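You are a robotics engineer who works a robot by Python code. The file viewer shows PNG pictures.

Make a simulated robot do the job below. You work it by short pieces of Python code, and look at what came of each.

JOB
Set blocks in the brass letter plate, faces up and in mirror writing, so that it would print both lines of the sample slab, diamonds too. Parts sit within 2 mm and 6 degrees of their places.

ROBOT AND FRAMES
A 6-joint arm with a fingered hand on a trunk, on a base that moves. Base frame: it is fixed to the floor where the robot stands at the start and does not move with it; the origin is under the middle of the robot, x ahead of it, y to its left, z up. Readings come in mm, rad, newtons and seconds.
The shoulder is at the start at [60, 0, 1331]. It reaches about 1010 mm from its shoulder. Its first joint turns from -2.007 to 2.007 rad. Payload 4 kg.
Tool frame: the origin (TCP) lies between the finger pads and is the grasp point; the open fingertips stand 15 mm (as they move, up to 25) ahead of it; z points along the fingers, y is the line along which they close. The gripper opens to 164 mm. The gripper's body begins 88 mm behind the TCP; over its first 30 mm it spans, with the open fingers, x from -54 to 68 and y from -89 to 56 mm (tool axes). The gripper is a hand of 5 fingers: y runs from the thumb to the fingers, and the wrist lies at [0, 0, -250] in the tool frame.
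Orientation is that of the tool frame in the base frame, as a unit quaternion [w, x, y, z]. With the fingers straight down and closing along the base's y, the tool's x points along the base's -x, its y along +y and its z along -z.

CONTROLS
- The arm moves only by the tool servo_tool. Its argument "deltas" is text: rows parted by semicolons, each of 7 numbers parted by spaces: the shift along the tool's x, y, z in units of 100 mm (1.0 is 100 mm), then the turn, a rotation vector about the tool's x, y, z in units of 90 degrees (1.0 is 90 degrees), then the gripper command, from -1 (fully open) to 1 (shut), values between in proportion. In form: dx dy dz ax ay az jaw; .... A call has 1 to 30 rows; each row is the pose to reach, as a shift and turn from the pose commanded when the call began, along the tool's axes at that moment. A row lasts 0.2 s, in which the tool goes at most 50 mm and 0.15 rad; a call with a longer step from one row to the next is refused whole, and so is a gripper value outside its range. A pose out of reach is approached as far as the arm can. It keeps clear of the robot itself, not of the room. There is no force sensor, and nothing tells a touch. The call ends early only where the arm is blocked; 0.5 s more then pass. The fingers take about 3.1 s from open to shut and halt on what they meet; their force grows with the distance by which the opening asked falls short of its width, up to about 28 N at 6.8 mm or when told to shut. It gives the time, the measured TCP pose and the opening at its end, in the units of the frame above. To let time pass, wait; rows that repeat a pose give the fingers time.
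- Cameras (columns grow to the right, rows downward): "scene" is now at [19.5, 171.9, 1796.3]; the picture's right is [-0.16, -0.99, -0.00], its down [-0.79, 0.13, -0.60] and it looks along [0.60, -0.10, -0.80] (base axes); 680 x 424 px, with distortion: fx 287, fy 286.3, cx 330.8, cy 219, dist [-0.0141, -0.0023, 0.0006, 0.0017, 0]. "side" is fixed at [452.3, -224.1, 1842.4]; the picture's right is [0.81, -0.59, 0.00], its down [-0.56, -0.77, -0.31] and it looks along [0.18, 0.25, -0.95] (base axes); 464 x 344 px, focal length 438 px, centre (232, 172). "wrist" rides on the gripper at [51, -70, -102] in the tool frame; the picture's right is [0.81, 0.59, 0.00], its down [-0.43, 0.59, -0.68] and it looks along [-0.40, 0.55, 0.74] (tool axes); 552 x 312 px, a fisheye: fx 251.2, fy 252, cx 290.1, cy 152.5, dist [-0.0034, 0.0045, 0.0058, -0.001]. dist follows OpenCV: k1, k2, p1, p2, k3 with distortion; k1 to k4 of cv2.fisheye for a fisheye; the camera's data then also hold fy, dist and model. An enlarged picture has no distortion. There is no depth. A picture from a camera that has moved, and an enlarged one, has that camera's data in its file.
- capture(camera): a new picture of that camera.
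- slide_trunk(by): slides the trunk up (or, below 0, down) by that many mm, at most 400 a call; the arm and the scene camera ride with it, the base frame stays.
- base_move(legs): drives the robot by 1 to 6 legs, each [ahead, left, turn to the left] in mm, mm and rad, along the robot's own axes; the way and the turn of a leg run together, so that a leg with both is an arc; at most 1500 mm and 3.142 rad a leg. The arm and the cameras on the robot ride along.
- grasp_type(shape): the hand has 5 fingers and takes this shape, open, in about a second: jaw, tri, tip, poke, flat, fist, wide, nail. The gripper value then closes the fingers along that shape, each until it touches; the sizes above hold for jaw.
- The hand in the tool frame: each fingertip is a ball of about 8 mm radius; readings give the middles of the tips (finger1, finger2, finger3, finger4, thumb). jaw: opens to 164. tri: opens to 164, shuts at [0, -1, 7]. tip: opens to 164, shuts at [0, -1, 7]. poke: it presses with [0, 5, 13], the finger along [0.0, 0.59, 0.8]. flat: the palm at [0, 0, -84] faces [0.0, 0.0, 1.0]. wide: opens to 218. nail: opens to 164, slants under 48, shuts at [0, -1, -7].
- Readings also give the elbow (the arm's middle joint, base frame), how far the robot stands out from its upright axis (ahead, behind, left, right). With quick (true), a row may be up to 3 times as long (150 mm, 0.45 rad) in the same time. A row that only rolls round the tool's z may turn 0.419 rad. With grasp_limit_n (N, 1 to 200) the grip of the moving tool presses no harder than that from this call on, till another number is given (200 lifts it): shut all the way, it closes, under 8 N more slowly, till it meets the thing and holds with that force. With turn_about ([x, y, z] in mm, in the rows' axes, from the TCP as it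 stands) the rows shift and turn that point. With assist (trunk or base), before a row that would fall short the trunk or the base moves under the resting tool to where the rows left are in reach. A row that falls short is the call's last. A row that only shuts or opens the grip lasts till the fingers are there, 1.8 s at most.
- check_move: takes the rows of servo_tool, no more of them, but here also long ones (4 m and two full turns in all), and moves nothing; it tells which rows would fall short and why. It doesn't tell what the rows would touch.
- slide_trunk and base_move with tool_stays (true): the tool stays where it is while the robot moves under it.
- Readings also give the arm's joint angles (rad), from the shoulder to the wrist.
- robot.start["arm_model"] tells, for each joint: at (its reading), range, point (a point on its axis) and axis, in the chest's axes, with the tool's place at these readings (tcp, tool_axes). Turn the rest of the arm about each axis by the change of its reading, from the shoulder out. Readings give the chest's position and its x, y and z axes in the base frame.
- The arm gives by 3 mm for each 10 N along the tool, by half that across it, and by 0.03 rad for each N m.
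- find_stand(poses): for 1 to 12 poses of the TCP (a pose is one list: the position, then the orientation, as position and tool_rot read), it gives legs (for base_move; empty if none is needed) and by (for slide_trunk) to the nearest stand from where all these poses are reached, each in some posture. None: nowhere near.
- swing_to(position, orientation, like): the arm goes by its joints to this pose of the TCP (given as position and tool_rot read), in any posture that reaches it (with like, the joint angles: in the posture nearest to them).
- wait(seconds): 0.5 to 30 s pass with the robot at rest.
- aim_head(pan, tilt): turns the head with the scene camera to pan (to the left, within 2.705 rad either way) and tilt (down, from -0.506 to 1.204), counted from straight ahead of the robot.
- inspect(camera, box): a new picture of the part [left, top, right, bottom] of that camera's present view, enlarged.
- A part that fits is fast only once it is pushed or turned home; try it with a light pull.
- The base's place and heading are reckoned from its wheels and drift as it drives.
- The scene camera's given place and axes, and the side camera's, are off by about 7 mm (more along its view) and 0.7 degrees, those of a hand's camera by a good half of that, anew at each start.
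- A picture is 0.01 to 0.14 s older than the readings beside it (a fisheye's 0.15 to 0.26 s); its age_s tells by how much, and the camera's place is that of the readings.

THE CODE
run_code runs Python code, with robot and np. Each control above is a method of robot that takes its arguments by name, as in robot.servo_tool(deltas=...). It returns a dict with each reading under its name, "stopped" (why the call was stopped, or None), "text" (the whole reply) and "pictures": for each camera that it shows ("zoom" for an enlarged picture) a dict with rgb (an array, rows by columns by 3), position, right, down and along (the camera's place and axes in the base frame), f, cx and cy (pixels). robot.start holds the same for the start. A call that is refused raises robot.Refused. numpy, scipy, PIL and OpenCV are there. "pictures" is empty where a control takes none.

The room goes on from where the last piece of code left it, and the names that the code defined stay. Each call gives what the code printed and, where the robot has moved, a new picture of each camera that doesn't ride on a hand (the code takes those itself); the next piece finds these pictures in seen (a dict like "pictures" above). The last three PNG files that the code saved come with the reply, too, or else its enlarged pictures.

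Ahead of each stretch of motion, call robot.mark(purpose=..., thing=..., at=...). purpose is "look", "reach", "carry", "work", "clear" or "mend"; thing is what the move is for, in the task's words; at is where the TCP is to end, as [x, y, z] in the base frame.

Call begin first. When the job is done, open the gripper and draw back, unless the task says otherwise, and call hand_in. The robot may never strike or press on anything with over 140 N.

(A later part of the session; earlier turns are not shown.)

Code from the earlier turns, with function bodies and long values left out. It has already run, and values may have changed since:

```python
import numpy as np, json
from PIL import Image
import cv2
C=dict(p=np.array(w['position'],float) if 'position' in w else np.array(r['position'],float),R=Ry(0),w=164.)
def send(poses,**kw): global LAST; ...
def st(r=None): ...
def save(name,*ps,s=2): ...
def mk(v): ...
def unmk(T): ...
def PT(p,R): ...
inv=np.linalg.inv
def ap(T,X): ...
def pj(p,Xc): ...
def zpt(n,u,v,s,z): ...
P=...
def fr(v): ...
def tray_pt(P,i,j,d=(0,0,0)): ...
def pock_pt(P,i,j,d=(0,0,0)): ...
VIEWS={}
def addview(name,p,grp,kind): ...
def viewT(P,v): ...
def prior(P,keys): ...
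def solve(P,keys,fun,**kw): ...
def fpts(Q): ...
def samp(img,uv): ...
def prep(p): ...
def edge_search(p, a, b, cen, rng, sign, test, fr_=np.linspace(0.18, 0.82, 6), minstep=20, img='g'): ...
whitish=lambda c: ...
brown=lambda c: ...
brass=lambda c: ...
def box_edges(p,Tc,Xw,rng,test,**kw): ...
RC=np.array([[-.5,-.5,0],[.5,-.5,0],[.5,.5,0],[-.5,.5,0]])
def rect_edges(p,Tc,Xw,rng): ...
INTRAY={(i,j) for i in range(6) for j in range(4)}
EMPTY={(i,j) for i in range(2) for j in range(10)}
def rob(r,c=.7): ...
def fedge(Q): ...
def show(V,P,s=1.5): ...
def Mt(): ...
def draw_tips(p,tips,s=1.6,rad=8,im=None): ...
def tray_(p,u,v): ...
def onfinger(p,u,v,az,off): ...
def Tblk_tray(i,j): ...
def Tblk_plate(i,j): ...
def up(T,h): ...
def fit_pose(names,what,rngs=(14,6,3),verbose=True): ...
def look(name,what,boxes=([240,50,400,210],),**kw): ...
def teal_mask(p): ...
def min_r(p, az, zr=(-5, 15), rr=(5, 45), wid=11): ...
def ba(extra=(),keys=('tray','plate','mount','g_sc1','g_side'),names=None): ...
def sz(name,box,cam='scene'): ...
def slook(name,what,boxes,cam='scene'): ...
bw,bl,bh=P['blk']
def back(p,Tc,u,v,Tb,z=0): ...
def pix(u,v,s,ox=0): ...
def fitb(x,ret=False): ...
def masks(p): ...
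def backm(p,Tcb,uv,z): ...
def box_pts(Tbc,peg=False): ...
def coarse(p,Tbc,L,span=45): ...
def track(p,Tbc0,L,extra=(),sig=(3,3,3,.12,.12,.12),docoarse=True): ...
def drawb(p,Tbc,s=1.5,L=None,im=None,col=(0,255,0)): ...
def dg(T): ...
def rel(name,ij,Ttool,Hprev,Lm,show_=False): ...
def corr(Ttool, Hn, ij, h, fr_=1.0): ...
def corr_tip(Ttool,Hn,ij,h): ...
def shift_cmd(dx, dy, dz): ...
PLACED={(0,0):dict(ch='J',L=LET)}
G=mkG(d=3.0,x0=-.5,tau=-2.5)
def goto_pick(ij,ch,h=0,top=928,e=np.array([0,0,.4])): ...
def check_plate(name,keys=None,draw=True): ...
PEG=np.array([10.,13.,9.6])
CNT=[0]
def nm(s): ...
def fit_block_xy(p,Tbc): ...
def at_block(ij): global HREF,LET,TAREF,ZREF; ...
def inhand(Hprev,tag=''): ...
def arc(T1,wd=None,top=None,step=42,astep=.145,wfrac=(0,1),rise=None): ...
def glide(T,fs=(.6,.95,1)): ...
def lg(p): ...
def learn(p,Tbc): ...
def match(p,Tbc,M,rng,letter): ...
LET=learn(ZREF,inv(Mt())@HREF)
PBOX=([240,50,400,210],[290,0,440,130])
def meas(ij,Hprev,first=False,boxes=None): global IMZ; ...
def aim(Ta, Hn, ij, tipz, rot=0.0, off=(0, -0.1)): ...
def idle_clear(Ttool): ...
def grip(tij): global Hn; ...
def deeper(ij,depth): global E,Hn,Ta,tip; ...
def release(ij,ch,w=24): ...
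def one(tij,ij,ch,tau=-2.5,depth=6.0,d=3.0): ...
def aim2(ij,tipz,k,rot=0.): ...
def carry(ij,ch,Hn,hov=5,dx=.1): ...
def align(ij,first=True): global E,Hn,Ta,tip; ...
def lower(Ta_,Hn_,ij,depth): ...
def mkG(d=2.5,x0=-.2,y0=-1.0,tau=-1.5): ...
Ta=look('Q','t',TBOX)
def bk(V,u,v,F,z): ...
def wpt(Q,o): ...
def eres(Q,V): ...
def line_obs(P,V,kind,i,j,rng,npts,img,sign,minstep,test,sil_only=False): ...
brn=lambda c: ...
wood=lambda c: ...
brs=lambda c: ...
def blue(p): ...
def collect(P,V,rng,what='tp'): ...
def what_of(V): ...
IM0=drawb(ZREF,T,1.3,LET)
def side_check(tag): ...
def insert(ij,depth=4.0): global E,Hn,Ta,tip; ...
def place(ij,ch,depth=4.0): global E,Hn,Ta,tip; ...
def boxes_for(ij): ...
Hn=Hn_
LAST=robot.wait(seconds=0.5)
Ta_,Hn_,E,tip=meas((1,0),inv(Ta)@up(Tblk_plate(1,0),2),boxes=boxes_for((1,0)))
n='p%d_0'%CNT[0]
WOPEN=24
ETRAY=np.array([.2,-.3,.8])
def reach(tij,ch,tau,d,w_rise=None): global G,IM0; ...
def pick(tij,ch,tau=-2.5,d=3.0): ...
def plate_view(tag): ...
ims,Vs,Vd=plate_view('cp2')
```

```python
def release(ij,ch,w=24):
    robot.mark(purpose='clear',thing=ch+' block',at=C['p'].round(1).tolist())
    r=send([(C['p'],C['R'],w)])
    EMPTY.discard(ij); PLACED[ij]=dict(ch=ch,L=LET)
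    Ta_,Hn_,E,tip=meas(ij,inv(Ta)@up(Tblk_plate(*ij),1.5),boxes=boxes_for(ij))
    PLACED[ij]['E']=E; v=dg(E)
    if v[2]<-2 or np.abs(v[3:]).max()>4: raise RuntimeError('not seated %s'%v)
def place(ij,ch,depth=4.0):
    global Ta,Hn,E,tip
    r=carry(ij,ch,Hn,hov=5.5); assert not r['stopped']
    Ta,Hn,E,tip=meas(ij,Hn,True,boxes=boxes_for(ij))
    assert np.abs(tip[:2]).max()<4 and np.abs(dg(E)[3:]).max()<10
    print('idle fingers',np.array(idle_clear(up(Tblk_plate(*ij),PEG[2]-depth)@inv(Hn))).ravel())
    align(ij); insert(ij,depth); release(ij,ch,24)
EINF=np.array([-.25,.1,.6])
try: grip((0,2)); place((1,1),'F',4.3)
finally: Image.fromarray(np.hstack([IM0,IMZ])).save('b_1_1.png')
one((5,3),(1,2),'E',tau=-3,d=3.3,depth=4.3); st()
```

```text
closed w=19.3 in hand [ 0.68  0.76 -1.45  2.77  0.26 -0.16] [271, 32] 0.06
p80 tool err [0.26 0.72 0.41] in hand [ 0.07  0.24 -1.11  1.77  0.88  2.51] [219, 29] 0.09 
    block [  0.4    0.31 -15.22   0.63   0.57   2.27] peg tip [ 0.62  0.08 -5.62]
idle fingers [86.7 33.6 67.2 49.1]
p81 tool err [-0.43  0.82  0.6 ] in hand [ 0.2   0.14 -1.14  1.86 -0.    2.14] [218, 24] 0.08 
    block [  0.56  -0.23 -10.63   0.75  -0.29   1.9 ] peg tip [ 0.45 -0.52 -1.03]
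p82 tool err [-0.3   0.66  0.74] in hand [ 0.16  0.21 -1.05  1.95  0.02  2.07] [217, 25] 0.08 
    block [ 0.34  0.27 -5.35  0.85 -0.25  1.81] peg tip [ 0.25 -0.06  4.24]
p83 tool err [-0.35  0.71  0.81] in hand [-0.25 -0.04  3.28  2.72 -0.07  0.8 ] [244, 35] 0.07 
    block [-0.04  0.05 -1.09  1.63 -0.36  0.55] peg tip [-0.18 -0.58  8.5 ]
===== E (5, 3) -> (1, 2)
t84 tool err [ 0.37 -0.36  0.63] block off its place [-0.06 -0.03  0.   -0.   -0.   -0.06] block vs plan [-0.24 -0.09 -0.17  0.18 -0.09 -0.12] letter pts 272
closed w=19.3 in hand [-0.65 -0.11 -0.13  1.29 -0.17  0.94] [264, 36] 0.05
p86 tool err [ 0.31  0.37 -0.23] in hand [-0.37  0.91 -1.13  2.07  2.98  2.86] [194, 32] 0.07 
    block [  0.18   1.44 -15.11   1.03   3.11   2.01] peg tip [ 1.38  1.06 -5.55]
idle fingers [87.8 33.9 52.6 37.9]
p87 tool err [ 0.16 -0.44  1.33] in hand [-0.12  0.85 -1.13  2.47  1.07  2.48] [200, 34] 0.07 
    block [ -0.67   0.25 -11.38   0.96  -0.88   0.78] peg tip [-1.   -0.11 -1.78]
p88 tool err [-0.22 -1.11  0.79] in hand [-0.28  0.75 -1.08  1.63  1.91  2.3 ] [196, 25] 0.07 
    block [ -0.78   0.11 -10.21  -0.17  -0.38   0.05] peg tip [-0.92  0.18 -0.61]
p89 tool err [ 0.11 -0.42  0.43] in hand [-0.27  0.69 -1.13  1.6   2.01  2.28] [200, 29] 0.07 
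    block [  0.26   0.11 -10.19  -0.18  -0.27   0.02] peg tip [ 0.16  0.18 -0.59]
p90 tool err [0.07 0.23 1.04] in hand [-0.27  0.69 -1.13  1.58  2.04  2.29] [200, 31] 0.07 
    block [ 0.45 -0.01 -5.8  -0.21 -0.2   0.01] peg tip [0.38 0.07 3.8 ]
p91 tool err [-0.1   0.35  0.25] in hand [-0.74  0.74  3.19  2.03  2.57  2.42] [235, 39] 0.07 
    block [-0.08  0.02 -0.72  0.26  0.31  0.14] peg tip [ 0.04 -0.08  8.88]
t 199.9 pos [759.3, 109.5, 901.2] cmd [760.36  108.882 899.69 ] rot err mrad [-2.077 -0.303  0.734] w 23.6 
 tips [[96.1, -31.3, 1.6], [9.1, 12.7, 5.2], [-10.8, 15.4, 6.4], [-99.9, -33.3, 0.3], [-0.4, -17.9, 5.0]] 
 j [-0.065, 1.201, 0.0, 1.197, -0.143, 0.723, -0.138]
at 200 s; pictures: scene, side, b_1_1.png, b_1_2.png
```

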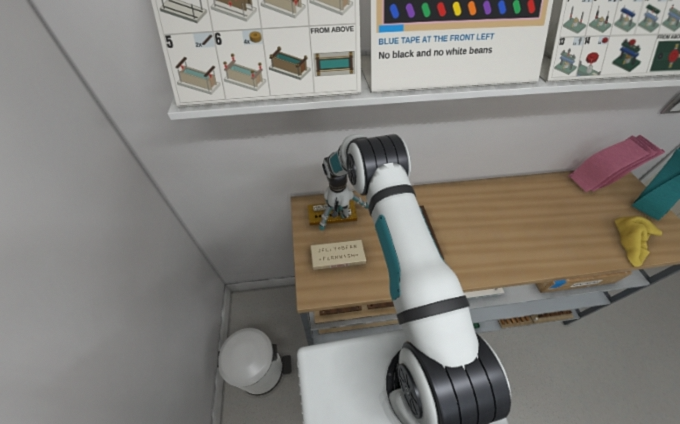

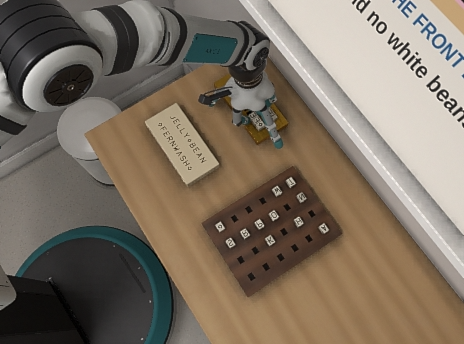

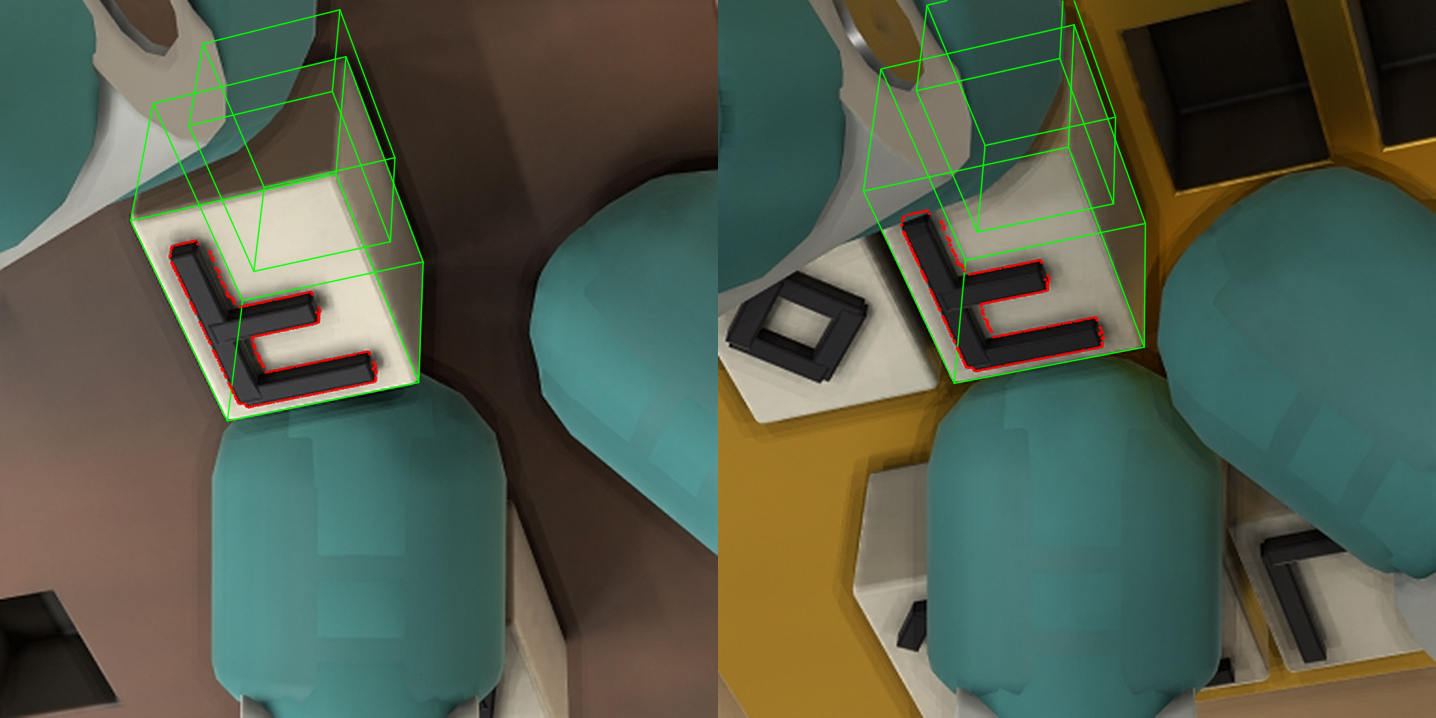

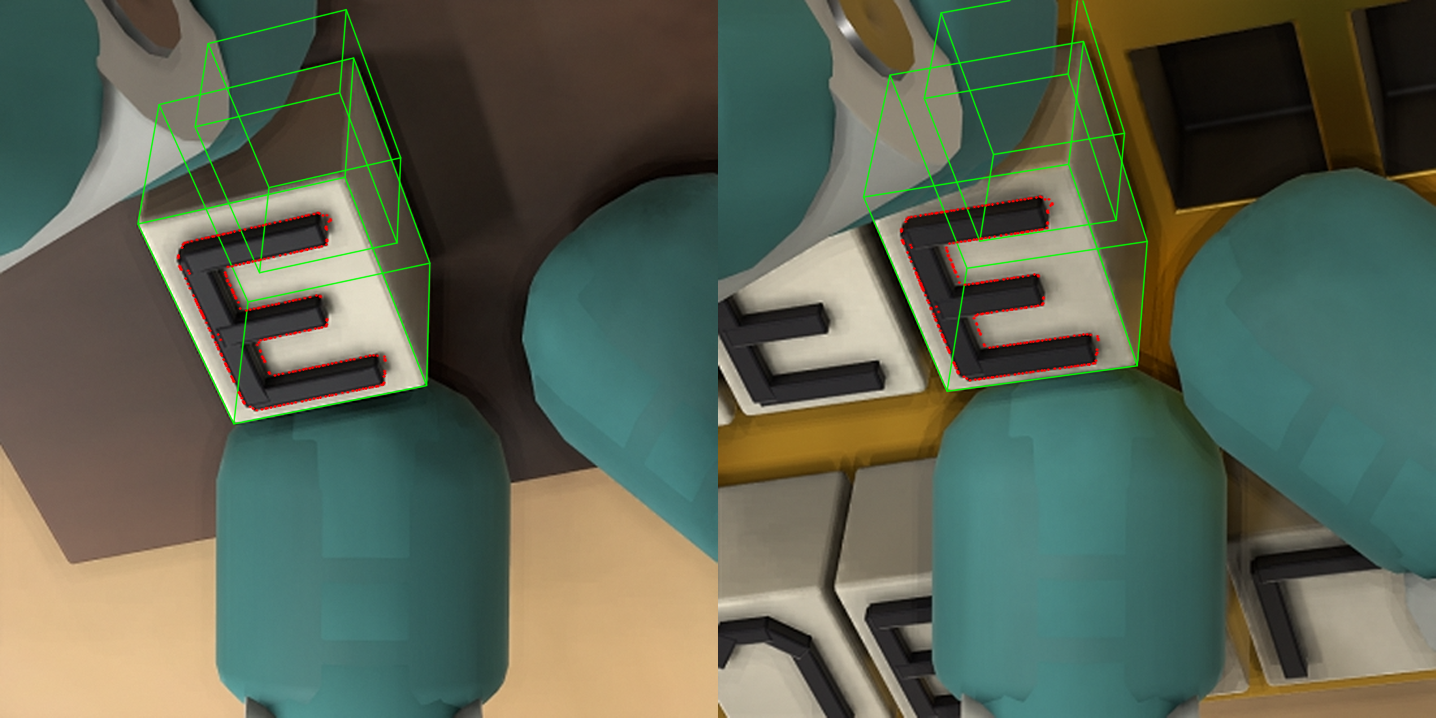

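```python
def align(ij,first=True):
    global Ta,Hn,E,tip
    if first:
        v=dg(E); big=np.abs(v[3:]).max()>3
        send(glide(aim2(ij,1.0,.2,rot=.55 if big else 0),(.55,.85,.97,1) if big else (.55,.9,1))); Ta,Hn,E,tip=meas(ij,Hn,boxes=boxes_for(ij))
    for k in range(3):
        if abs(tip[0])<.85 and abs(tip[1]+.1)<.85: return
        send(glide(aim2(ij,.8,.5),(.8,.95,1))); Ta,Hn,E,tip=meas(ij,Hn,boxes=boxes_for(ij))
    raise RuntimeError('not aligned')
HP=mk([.1,.3,-.9,np.radians(1.7),np.radians(.6),np.radians(1.6)]); EINF=np.array([-.2,.25,.6])
one((4,1),(1,3),'R',tau=-3,d=3.3,depth=4.3)
one((0,1),(1,4),'N',tau=-3.5,d=3.2,depth=4.3)
one((1,0),(1,5),'W',tau=-5.5,d=3.3,depth=4.3); st()
```

```text
===== R (4, 1) -> (1, 3)
t92 tool err [ 0.35 -0.9   1.07] block off its place [-0.03 -0.08  0.   -0.   -0.   -0.13] block vs plan [-0.23 -0.69  0.26  0.01 -0.12  0.06] letter pts 286
closed w=17.6 in hand [-0.    0.23 -0.07  0.27 -0.05 -0.31] [282, 49] 0.05
p94 tool err [0.03 0.37 0.33] in hand [ 0.11  0.21 -0.25  1.35  0.33  0.35] [214, 44] 0.08 
    block [  0.27   0.12 -14.5    0.53   0.08  -0.19] peg tip [ 0.3  -0.08 -4.9 ]
idle fingers [83.8 31.3 38.4 26.1]
p95 tool err [ 0.7  -0.32  0.43] in hand [ 0.09  0.35 -0.32  1.7   1.01  0.46] [213, 32] 0.07 
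    block [ -0.59   1.12 -10.55   0.86   0.79  -0.1 ] peg tip [-0.29  0.79 -0.95]
p96 tool err [0.22 0.13 0.29] in hand [ 0.09  0.35 -0.31  1.69  1.01  0.47] [213, 28] 0.07 
    block [ -0.14   0.19 -10.16   0.87   0.78  -0.1 ] peg tip [ 0.15 -0.14 -0.57]
p97 tool err [0.17 0.01 1.1 ] in hand [ 0.09  0.35 -0.31  1.68  1.07  0.47] [212, 29] 0.07 
    block [-0.48  0.45 -5.92  0.81  0.88 -0.13] peg tip [-0.14  0.14  3.68]
p98 tool err [-0.33 -0.25  0.29] in hand [0.46 0.18 4.3  0.99 0.43 0.3 ] [242, 47] 0.07 
    block [-0.4  -0.14 -0.48  0.16  0.26 -0.31] peg tip [-0.3  -0.2   9.12]
===== N (0, 1) -> (1, 4)
t99 tool err [ 0.43 -0.28  0.7 ] block off its place [ 0.01  0.02 -0.   -0.   -0.    0.98] block vs plan [-0.22  0.07 -0.11 -0.23 -0.05  0.97] letter pts 310
closed w=21.2 in hand [ 1.03  1.08 -1.38  1.81  0.15  0.3 ] [300, 29] 0.06
p101 tool err [-0.07  1.27 -0.24] in hand [ 0.55  0.35 -1.08  1.13  0.02  1.54] [276, 42] 0.08 
    block [  1.2   -0.19 -14.23  -0.06  -0.28   0.55] peg tip [ 1.1  -0.17 -4.63]
idle fingers [85.6 32.8 24.4 20.8]
p102 tool err [0.79 0.37 1.69] in hand [ 0.55  0.34 -1.09  1.13  0.02  1.54] [278, 42] 0.07 
    block [  0.08   0.84 -11.86  -0.11  -0.28   0.56] peg tip [-0.03  0.88 -2.26]
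p103 tool err [-0.08 -0.34  0.3 ] in hand [ 0.56  0.34 -1.09  1.14  0.02  1.55] [278, 42] 0.07 
    block [-0.56 -0.49 -9.56 -0.1  -0.27  0.56] peg tip [-0.66 -0.45  0.04]
p104 tool err [0.31 0.12 0.6 ] in hand [ 0.56  0.3  -1.12  1.09  0.03  1.53] [281, 43] 0.08 
    block [ 0.24  0.27 -5.44 -0.15 -0.25  0.53] peg tip [0.15 0.33 4.16]
p105 tool err [0.18 0.26 0.39] in hand [ 0.04  0.45 -0.68  1.49 -0.    1.51] [284, 54] 0.08 
    block [-0.15  0.32 -4.81  0.25 -0.28  0.51] peg tip [-0.26  0.22  4.79]
Traceback (most recent call last):
  File "code56", line 12, in <module>
    one((0,1),(1,4),'N',tau=-3.5,d=3.2,depth=4.3)
    ~~~^^^^^^^^^^^^^^^^^^^^^^^^^^^^^^^^^^^^^^^^^^
  File "code39", line 69, in one
    pick(tij,name,tau,d); place(ij,name,depth)
                          ~~~~~^^^^^^^^^^^^^^^
  File "code55", line 14, in place
    align(ij); insert(ij,depth); release(ij,ch,24)
                                 ~~~~~~~^^^^^^^^^^
  File "code55", line 7, in release
    if v[2]<-2 or np.abs(v[3:]).max()>4: raise RuntimeError('not seated %s'%v)
                                         ^^^^^^^^^^^^^^^^^^^^^^^^^^^^^^^^^^^^^
RuntimeError: not seated [-0.15  0.32 -4.81  0.25 -0.28  0.51]
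at 230 s; pictures: scene, side, b_1_3.png, b_1_4.png
```

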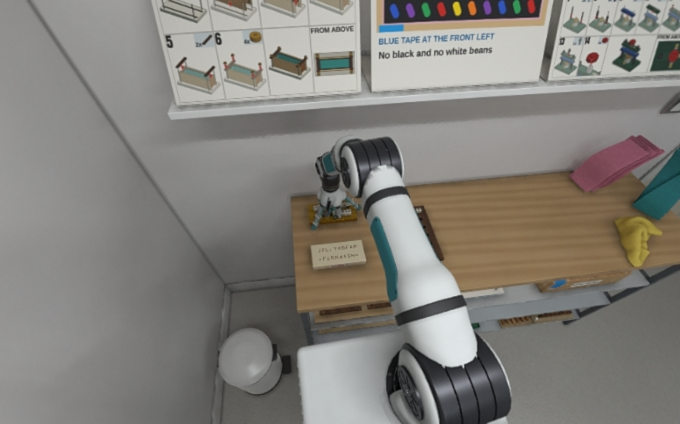

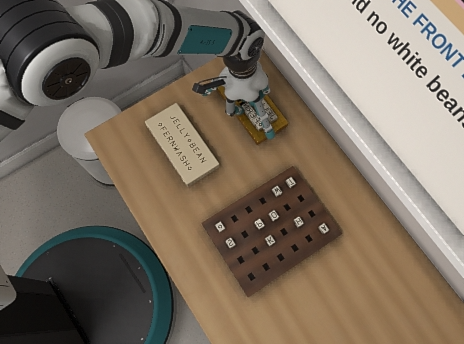

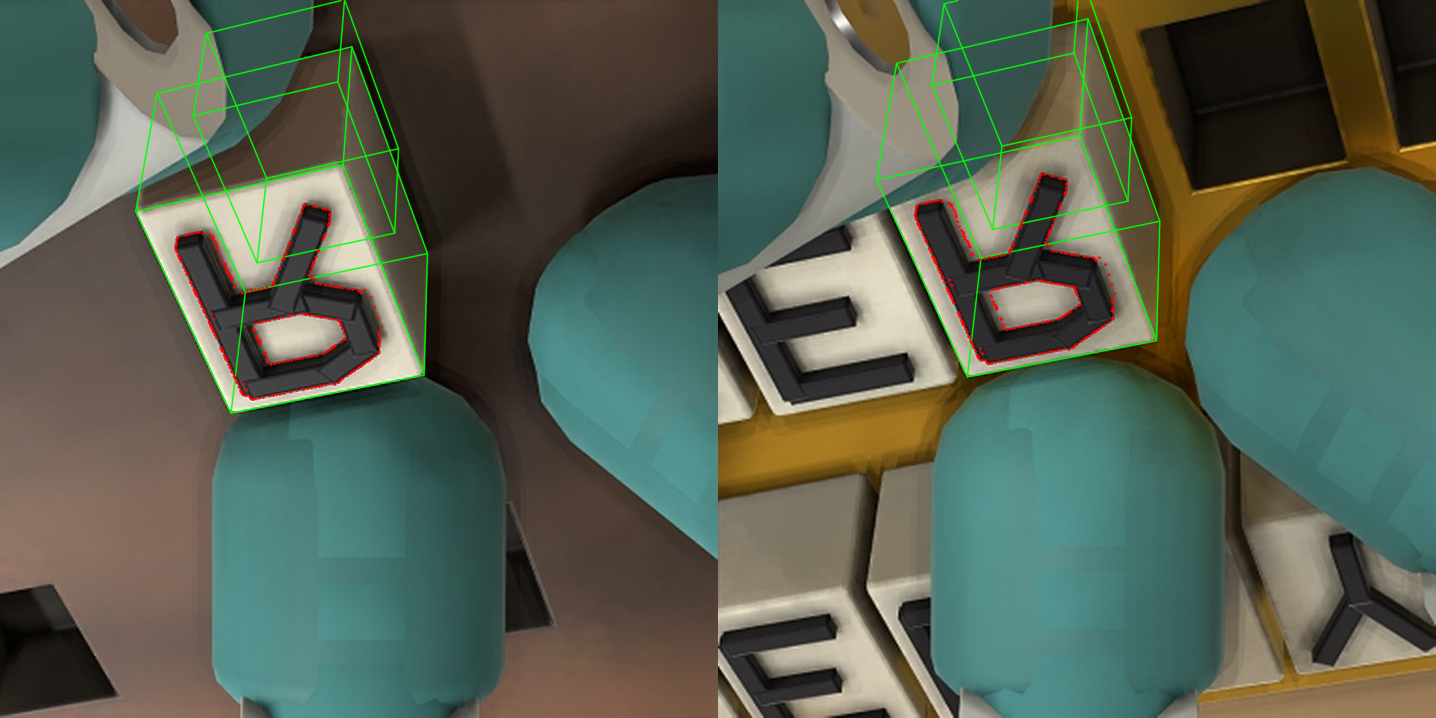

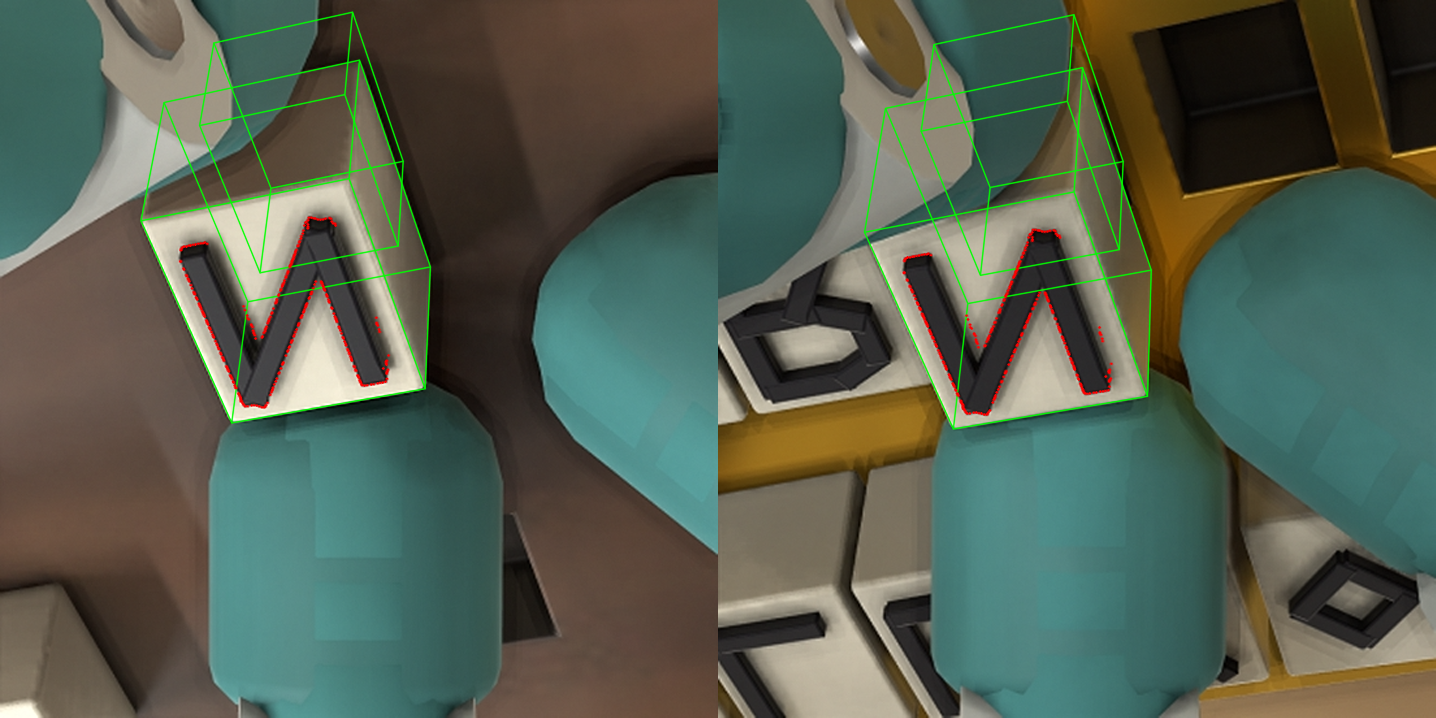

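```python
st()
r=send([(C['p'],C['R'],27.2)]); st()
Ta_,Hn_,E,tip=meas((1,4),inv(Ta)@up(Tblk_plate(1,4),2),boxes=boxes_for((1,4))); Image.fromarray(IMZ).save('wa.png')
```

```text
t 229.5 pos [761.0, 137.5, 902.3] cmd [762.245 137.12  900.064] rot err mrad [-2.454  0.555  2.653] w 22.1 
 tips [[94.6, -31.6, 2.6], [9.7, 12.2, 4.3], [-11.0, 15.1, 6.0], [-94.2, -29.9, 4.0], [0.6, -16.2, 6.2]] 
 j [-0.098, 1.215, 0.0, 1.162, -0.103, 0.752, -0.113]
t 230.5 pos [760.9, 137.6, 902.5] cmd [762.245 137.12  900.064] rot err mrad [-2.454  0.555  2.653] w 26.6 
 tips [[104.3, -34.4, -4.0], [12.5, 17.2, 5.8], [-11.9, 15.8, 5.9], [-108.9, -35.9, -6.5], [0.1, -21.9, 7.6]] 
 j [-0.098, 1.213, 0.0, 1.164, -0.103, 0.752, -0.112]
p106 tool err [0.03 0.33 0.71] in hand [-0.03  0.47  3.9   1.4   0.29  1.26] [274, 43] 0.07 
    block [-0.18  0.27 -0.55  0.16 -0.01  0.27] peg tip [-0.18  0.21  9.05]
at 231 s; pictures: scene, side, wa.png
```

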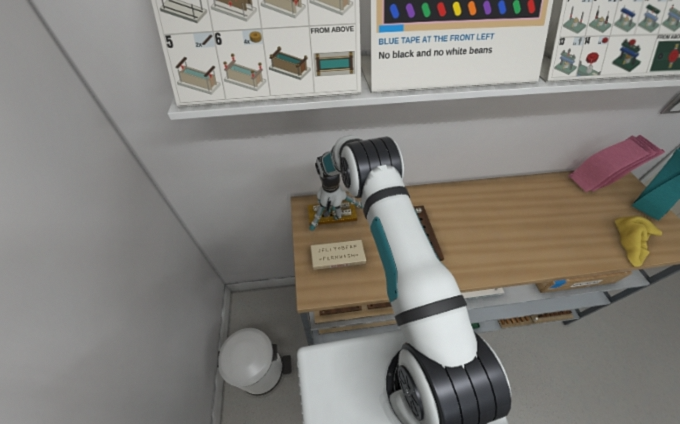

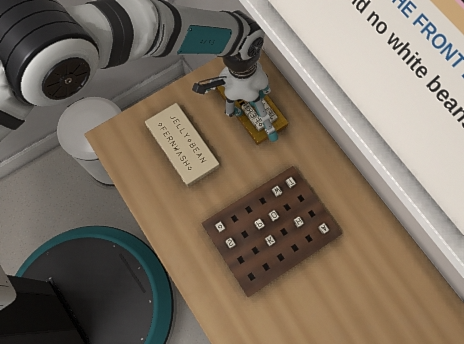

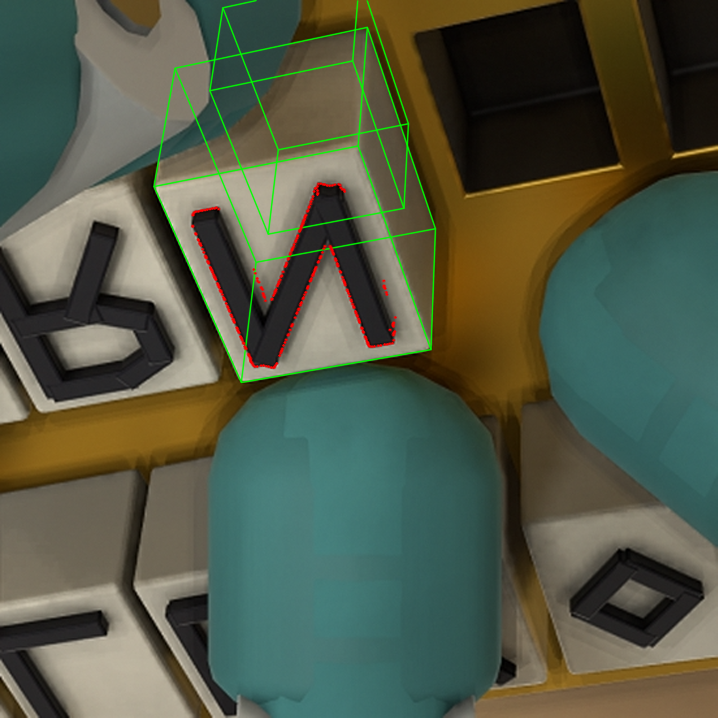

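```python
def release(ij,ch,w=25):
    global LAST,WOPEN
    w=25
    robot.mark(purpose='clear',thing=ch+' block',at=C['p'].round(1).tolist())
    r=send([(C['p'],C['R'],w)]); WOPEN=25
    EMPTY.discard(ij); PLACED[ij]=dict(ch=ch,L=LET)
    for k in range(2):
        Ta_,Hn_,E,tip=meas(ij,inv(Ta)@up(Tblk_plate(*ij),1.5),boxes=boxes_for(ij))
        PLACED[ij]['E']=E; v=dg(E)
        if v[2]>-2 and np.abs(v[3:]).max()<4: return
        if k==0: LAST=robot.wait(seconds=0.5)
    raise RuntimeError('not seated %s'%v)
def boxes_for(ij): return PBOX+([190,0,340,130],)+(([320,60,450,200],) if ij[1]>=6 else ())
EINF=np.array([.1,.15,.6])
one((1,0),(1,5),'W',tau=-5.5,d=3.3,depth=4.3)
one((0,3),(1,6),'A',tau=-6,d=3.3,depth=4.3); st()
n='p%d'%CNT[0]; Image.fromarray(np.hstack([show(VIEWS[n+'_%d'%k],P,1) for k in (0,1,3)])).save('wb.png')
```

```text
===== W (1, 0) -> (1, 5)
t107 tool err [ 0.66 -1.56  0.15] block off its place [-0.12 -0.56  0.   -0.   -0.    0.48] block vs plan [-0.64 -1.84 -0.63  0.17  0.21  0.9 ] letter pts 275
closed w=19.9 in hand [ 0.61 -0.7  -1.94  2.03  0.19  0.57] [244, 24] 0.07
p109 tool err [0.58 0.4  1.58] in hand [ 0.25 -0.74 -1.56  1.24 -0.14  1.29] [199, 34] 0.1 
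    block [  0.31  -0.18 -16.31  -0.2   -0.48   0.3 ] peg tip [ 0.12 -0.11 -6.71]
idle fingers [85.3 30.5 12.1 23.1]
p110 tool err [-0.13 -0.2   1.78] in hand [ 0.24 -0.72 -1.53  1.22 -0.16  1.29] [199, 32] 0.08 
    block [ -0.25  -0.46 -11.55  -0.26  -0.48   0.36] peg tip [-0.43 -0.36 -1.95]
p111 tool err [-0.12  0.29  1.68] in hand [ 0.18 -0.84 -1.53  1.45 -0.54  1.43] [201, 36] 0.11 
    block [ 0.4  -0.47 -5.9  -0.01 -0.84  0.5 ] peg tip [ 0.08 -0.46  3.69]
p112 tool err [-0.33  0.33  0.67] in hand [ 0.56 -1.07  1.64  1.8  -0.1   1.54] [211, 39] 0.1 
    block [ 0.79 -0.81 -1.72  0.29 -0.42  0.61] peg tip [ 0.63 -0.93  7.88]
===== A (0, 3) -> (1, 6)
t113 tool err [ 1.3  -1.61  2.37] block off its place [ 0.02 -0.03  0.    0.    0.   -0.  ] block vs plan [-1.16 -1.23  1.57 -0.25 -0.02 -0.1 ] letter pts 393
Traceback (most recent call last):
  File "code58", line 16, in <module>
    one((0,3),(1,6),'A',tau=-6,d=3.3,depth=4.3); st()
    ~~~^^^^^^^^^^^^^^^^^^^^^^^^^^^^^^^^^^^^^^^^
  File "code39", line 69, in one
    pick(tij,name,tau,d); place(ij,name,depth)
    ~~~~^^^^^^^^^^^^^^^^
  File "code54", line 12, in pick
    def pick(tij,ch,tau=-2.5,d=3.0): reach(tij,ch,tau,d); grip(tij)
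                                     ~~~~~^^^^^^^^^^^^^^
  File "code54", line 11, in reach
    if abs(off[0])>1.8 or abs(off[1])>2.2 or abs(off[2])>1.5: raise RuntimeError('off at the block %s'%off)
                                                              ^^^^^^^^^^^^^^^^^^^^^^^^^^^^^^^^^^^^^^^^^^^^^
RuntimeError: off at the block [-1.16 -1.23  1.57 -0.25 -0.02 -0.1 ]
at 248 s; pictures: scene, side, b_1_5.png, b_1_6.png
```

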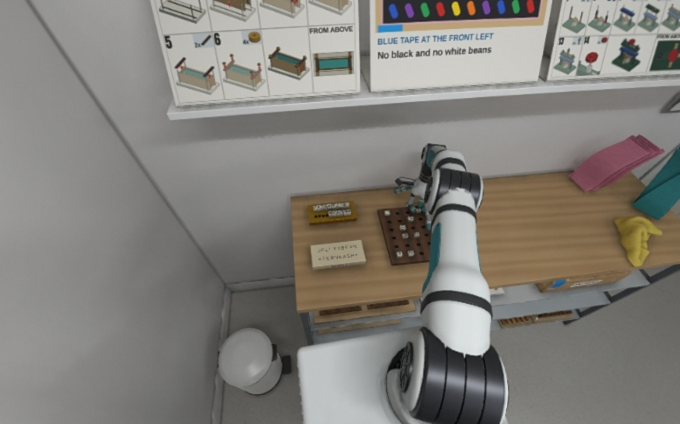

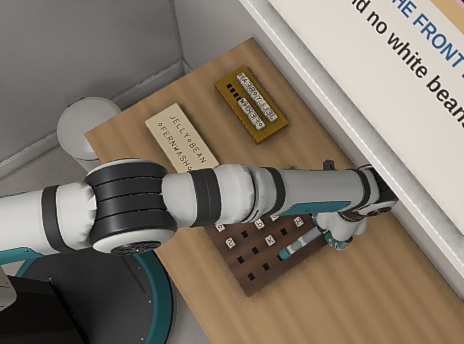

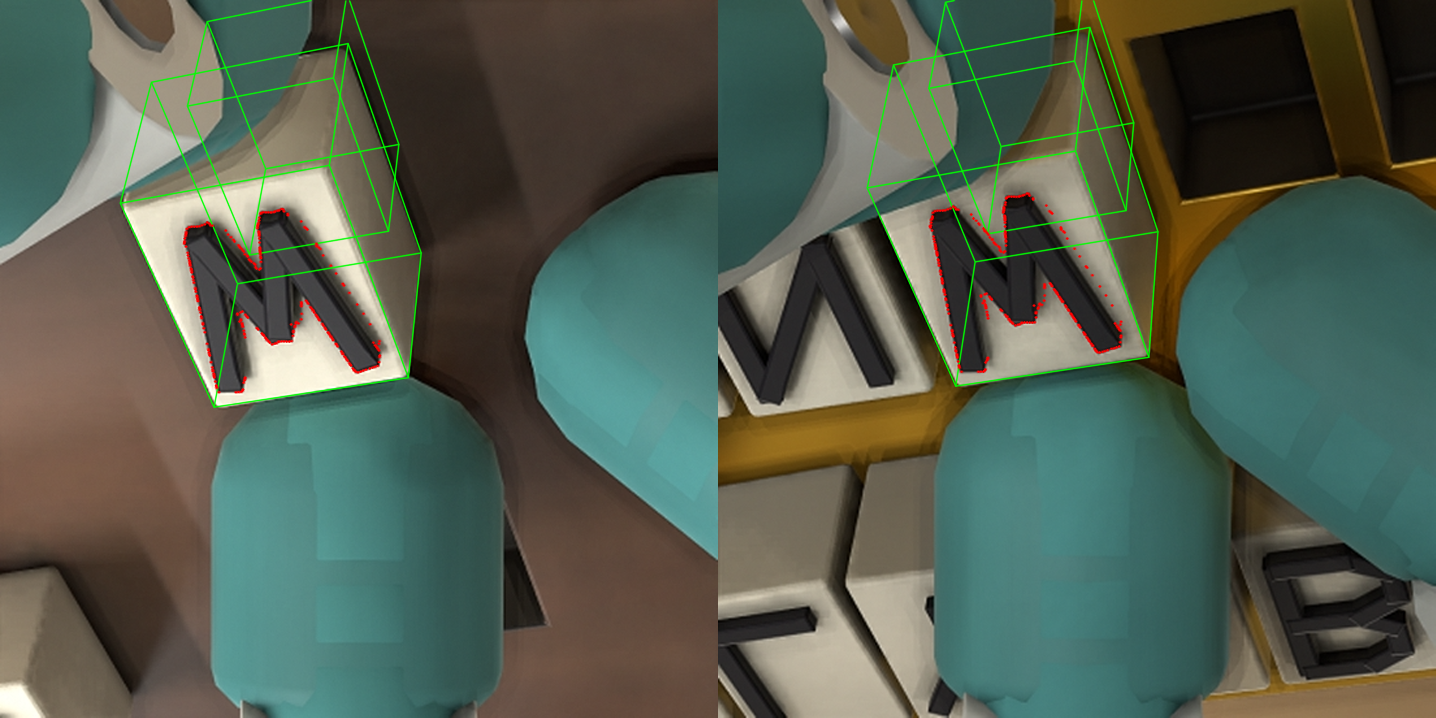

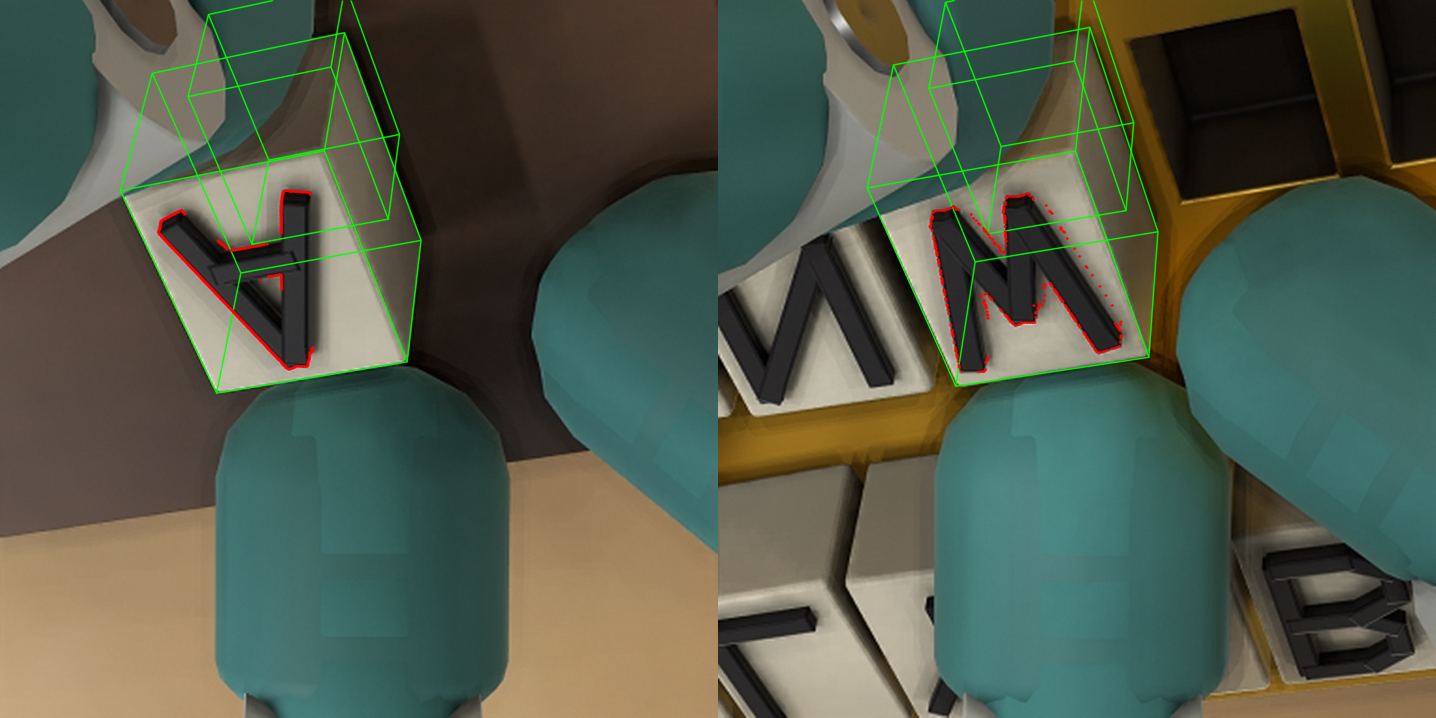

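```python
ims,Vs,Vd=plate_view('cp3')
Image.fromarray(ims[1]).save('sc.png')
send([(C['p']+[-.5,.5,-1.0],C['R'],25),(C['p']+[-.5,.5,-1.0],C['R'],15)],grasp_limit_n=6); INTRAY.discard((0,3))
Hn,z,T=inhand(HREF,'closed w=%.1f'%LAST['gripper_width']); Image.fromarray(drawb(z,T,1.3,LET)).save('wa.png'); st()
```

```text
cp3 739 0.19688767617290984 [-2.977 -5.605 16.044 -0.009  0.005  0.007]
cp3d 721 0.1309398648189602 [ 8.652  0.952  6.379  0.001 -0.001  0.003]
closed w=20.3 in hand [ 0.33  0.63 -0.69  1.38  0.1  -0.5 ] [350, 31] 0.05
t 249.0 pos [730.4, -203.8, 891.8] cmd [ 730.677 -201.946  888.909] rot err mrad [6.158 1.944 0.628] w 20.3 
 tips [[101.6, -32.7, -1.9], [8.5, 12.6, 4.8], [-9.2, 13.9, 5.4], [-101.7, -34.2, -1.4], [0.0, -15.9, 5.3]] 
 j [0.426, 1.459, 0.0, 0.695, -0.038, 1.087, 0.913]
at 249 s; pictures: scene, side, sc.png, wa.png
```

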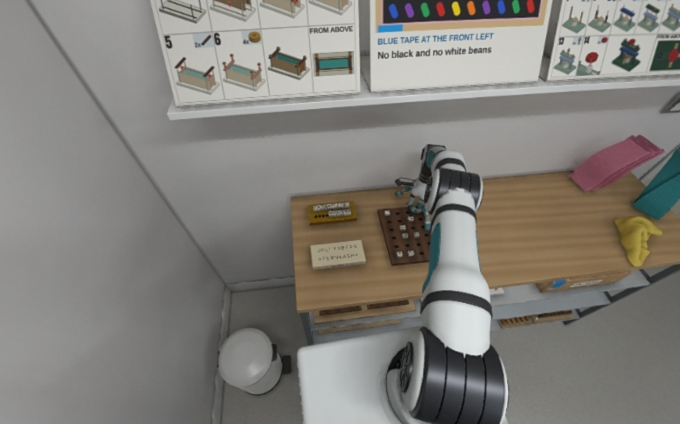

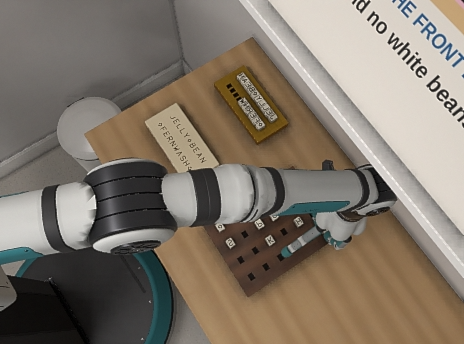

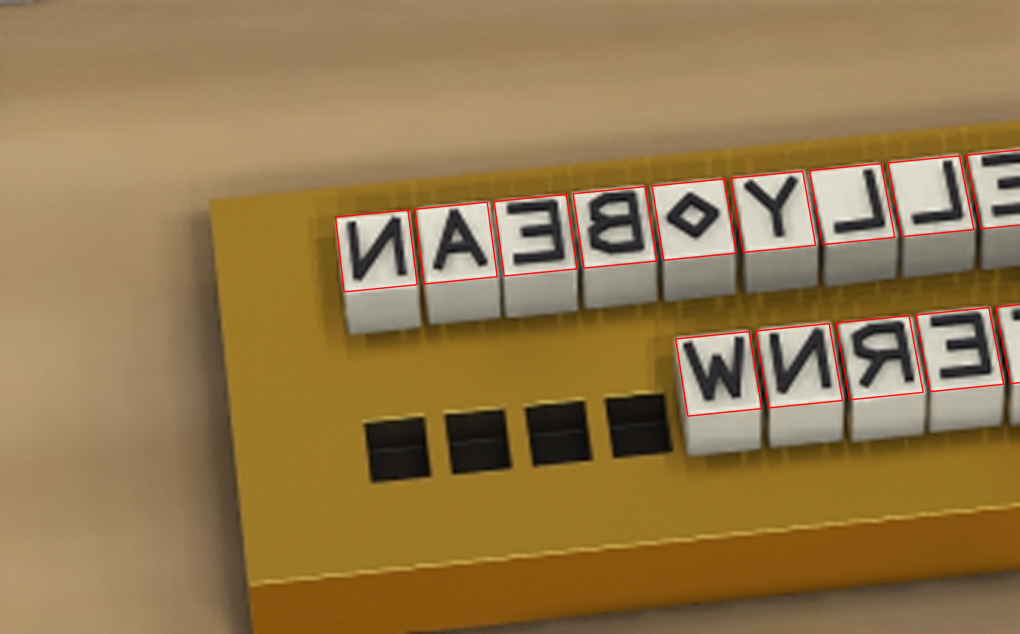

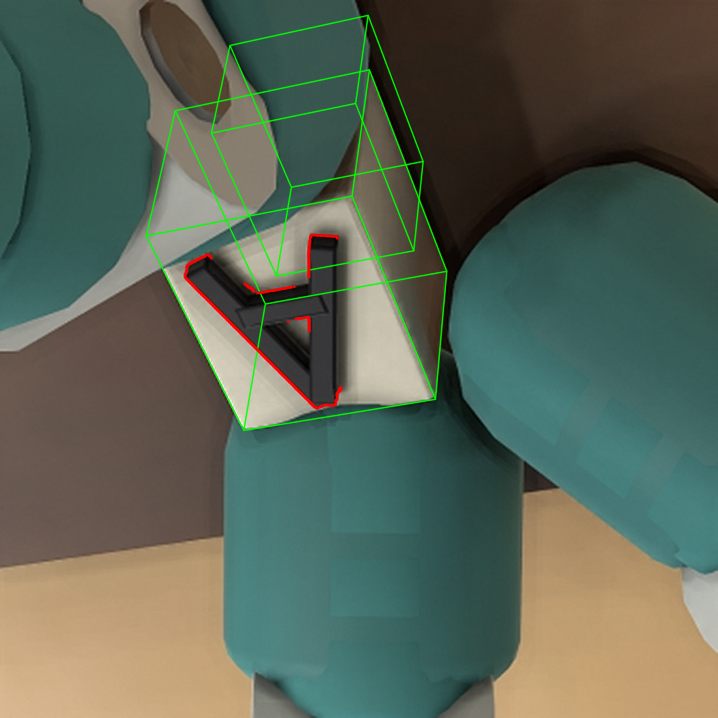

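```python
try: place((1,6),'A',4.3)
finally:
    Image.fromarray(np.hstack([IM0,IMZ])).save('b_1_6.png')
    n='p%d'%CNT[0]
    def showobs(V):
        im=show(V,P,1.3)
        for o in V['obs']: cv2.circle(im,tuple(int(x) for x in ((o[6:8]+.5)*1.3-.5)*16),30,(0,255,255) if o[0]==3 else (255,255,255),-1,cv2.LINE_AA,4)
        return im
    Image.fromarray(np.vstack([np.hstack([showobs(VIEWS[n+'_%d'%k]) for k in ks]) for ks in ((0,1),(2,3))])).save('wb.png')
ns=[n+'_%d'%k for k in range(4)]; g0=P['g_'+n].copy()
for q in ns: VIEWS[q]['empty']=set()
P['g_'+n]=np.zeros(6); fit_pose(ns,'p'); print('outline only minus full',(P['g_'+n]-g0)[:3].round(2))
```

```text
p115 tool err [ 0.22 -0.32  0.98] in hand [-0.12 -0.2  -0.15  1.14 -0.01  0.27] [378, 43] 0.06 
    block [ -0.67  -0.51 -14.76   0.29  -0.08  -0.35] peg tip [-0.71 -0.62 -5.16]
idle fingers [88.5 30.7 11.1 25.4]
p116 tool err [-0.29 -0.58  0.83] in hand [-0.13 -0.18 -0.13  1.13 -0.01  0.26] [378, 44] 0.06 
    block [ -0.63  -0.36 -10.74   0.27  -0.07  -0.35] peg tip [-0.66 -0.46 -1.14]
p117 tool err [ 0.49 -0.17  1.38] in hand [-0.11 -0.25 -0.19  1.27 -0.25  0.42] [376, 53] 0.06 
    block [ 0.04  0.48 -6.04  0.38 -0.32 -0.18] peg tip [-0.08  0.34  3.56]
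p118 tool err [-0.28  0.09  0.65] in hand [-0.41  0.12  4.63  1.06  0.24 -0.38] [378, 48] 0.06 
    block [-0.04  0.15 -0.5   0.16  0.18 -0.99] peg tip [0.03 0.08 9.1 ]
p118 n 181 med 0.06 err base [-0.171  0.293  0.391] rot mrad [ 2.8  3.2 -6. ]
outline only minus full [0.19 0.17 0.24]
at 257 s; pictures: scene, side, b_1_6.png, wb.png
```

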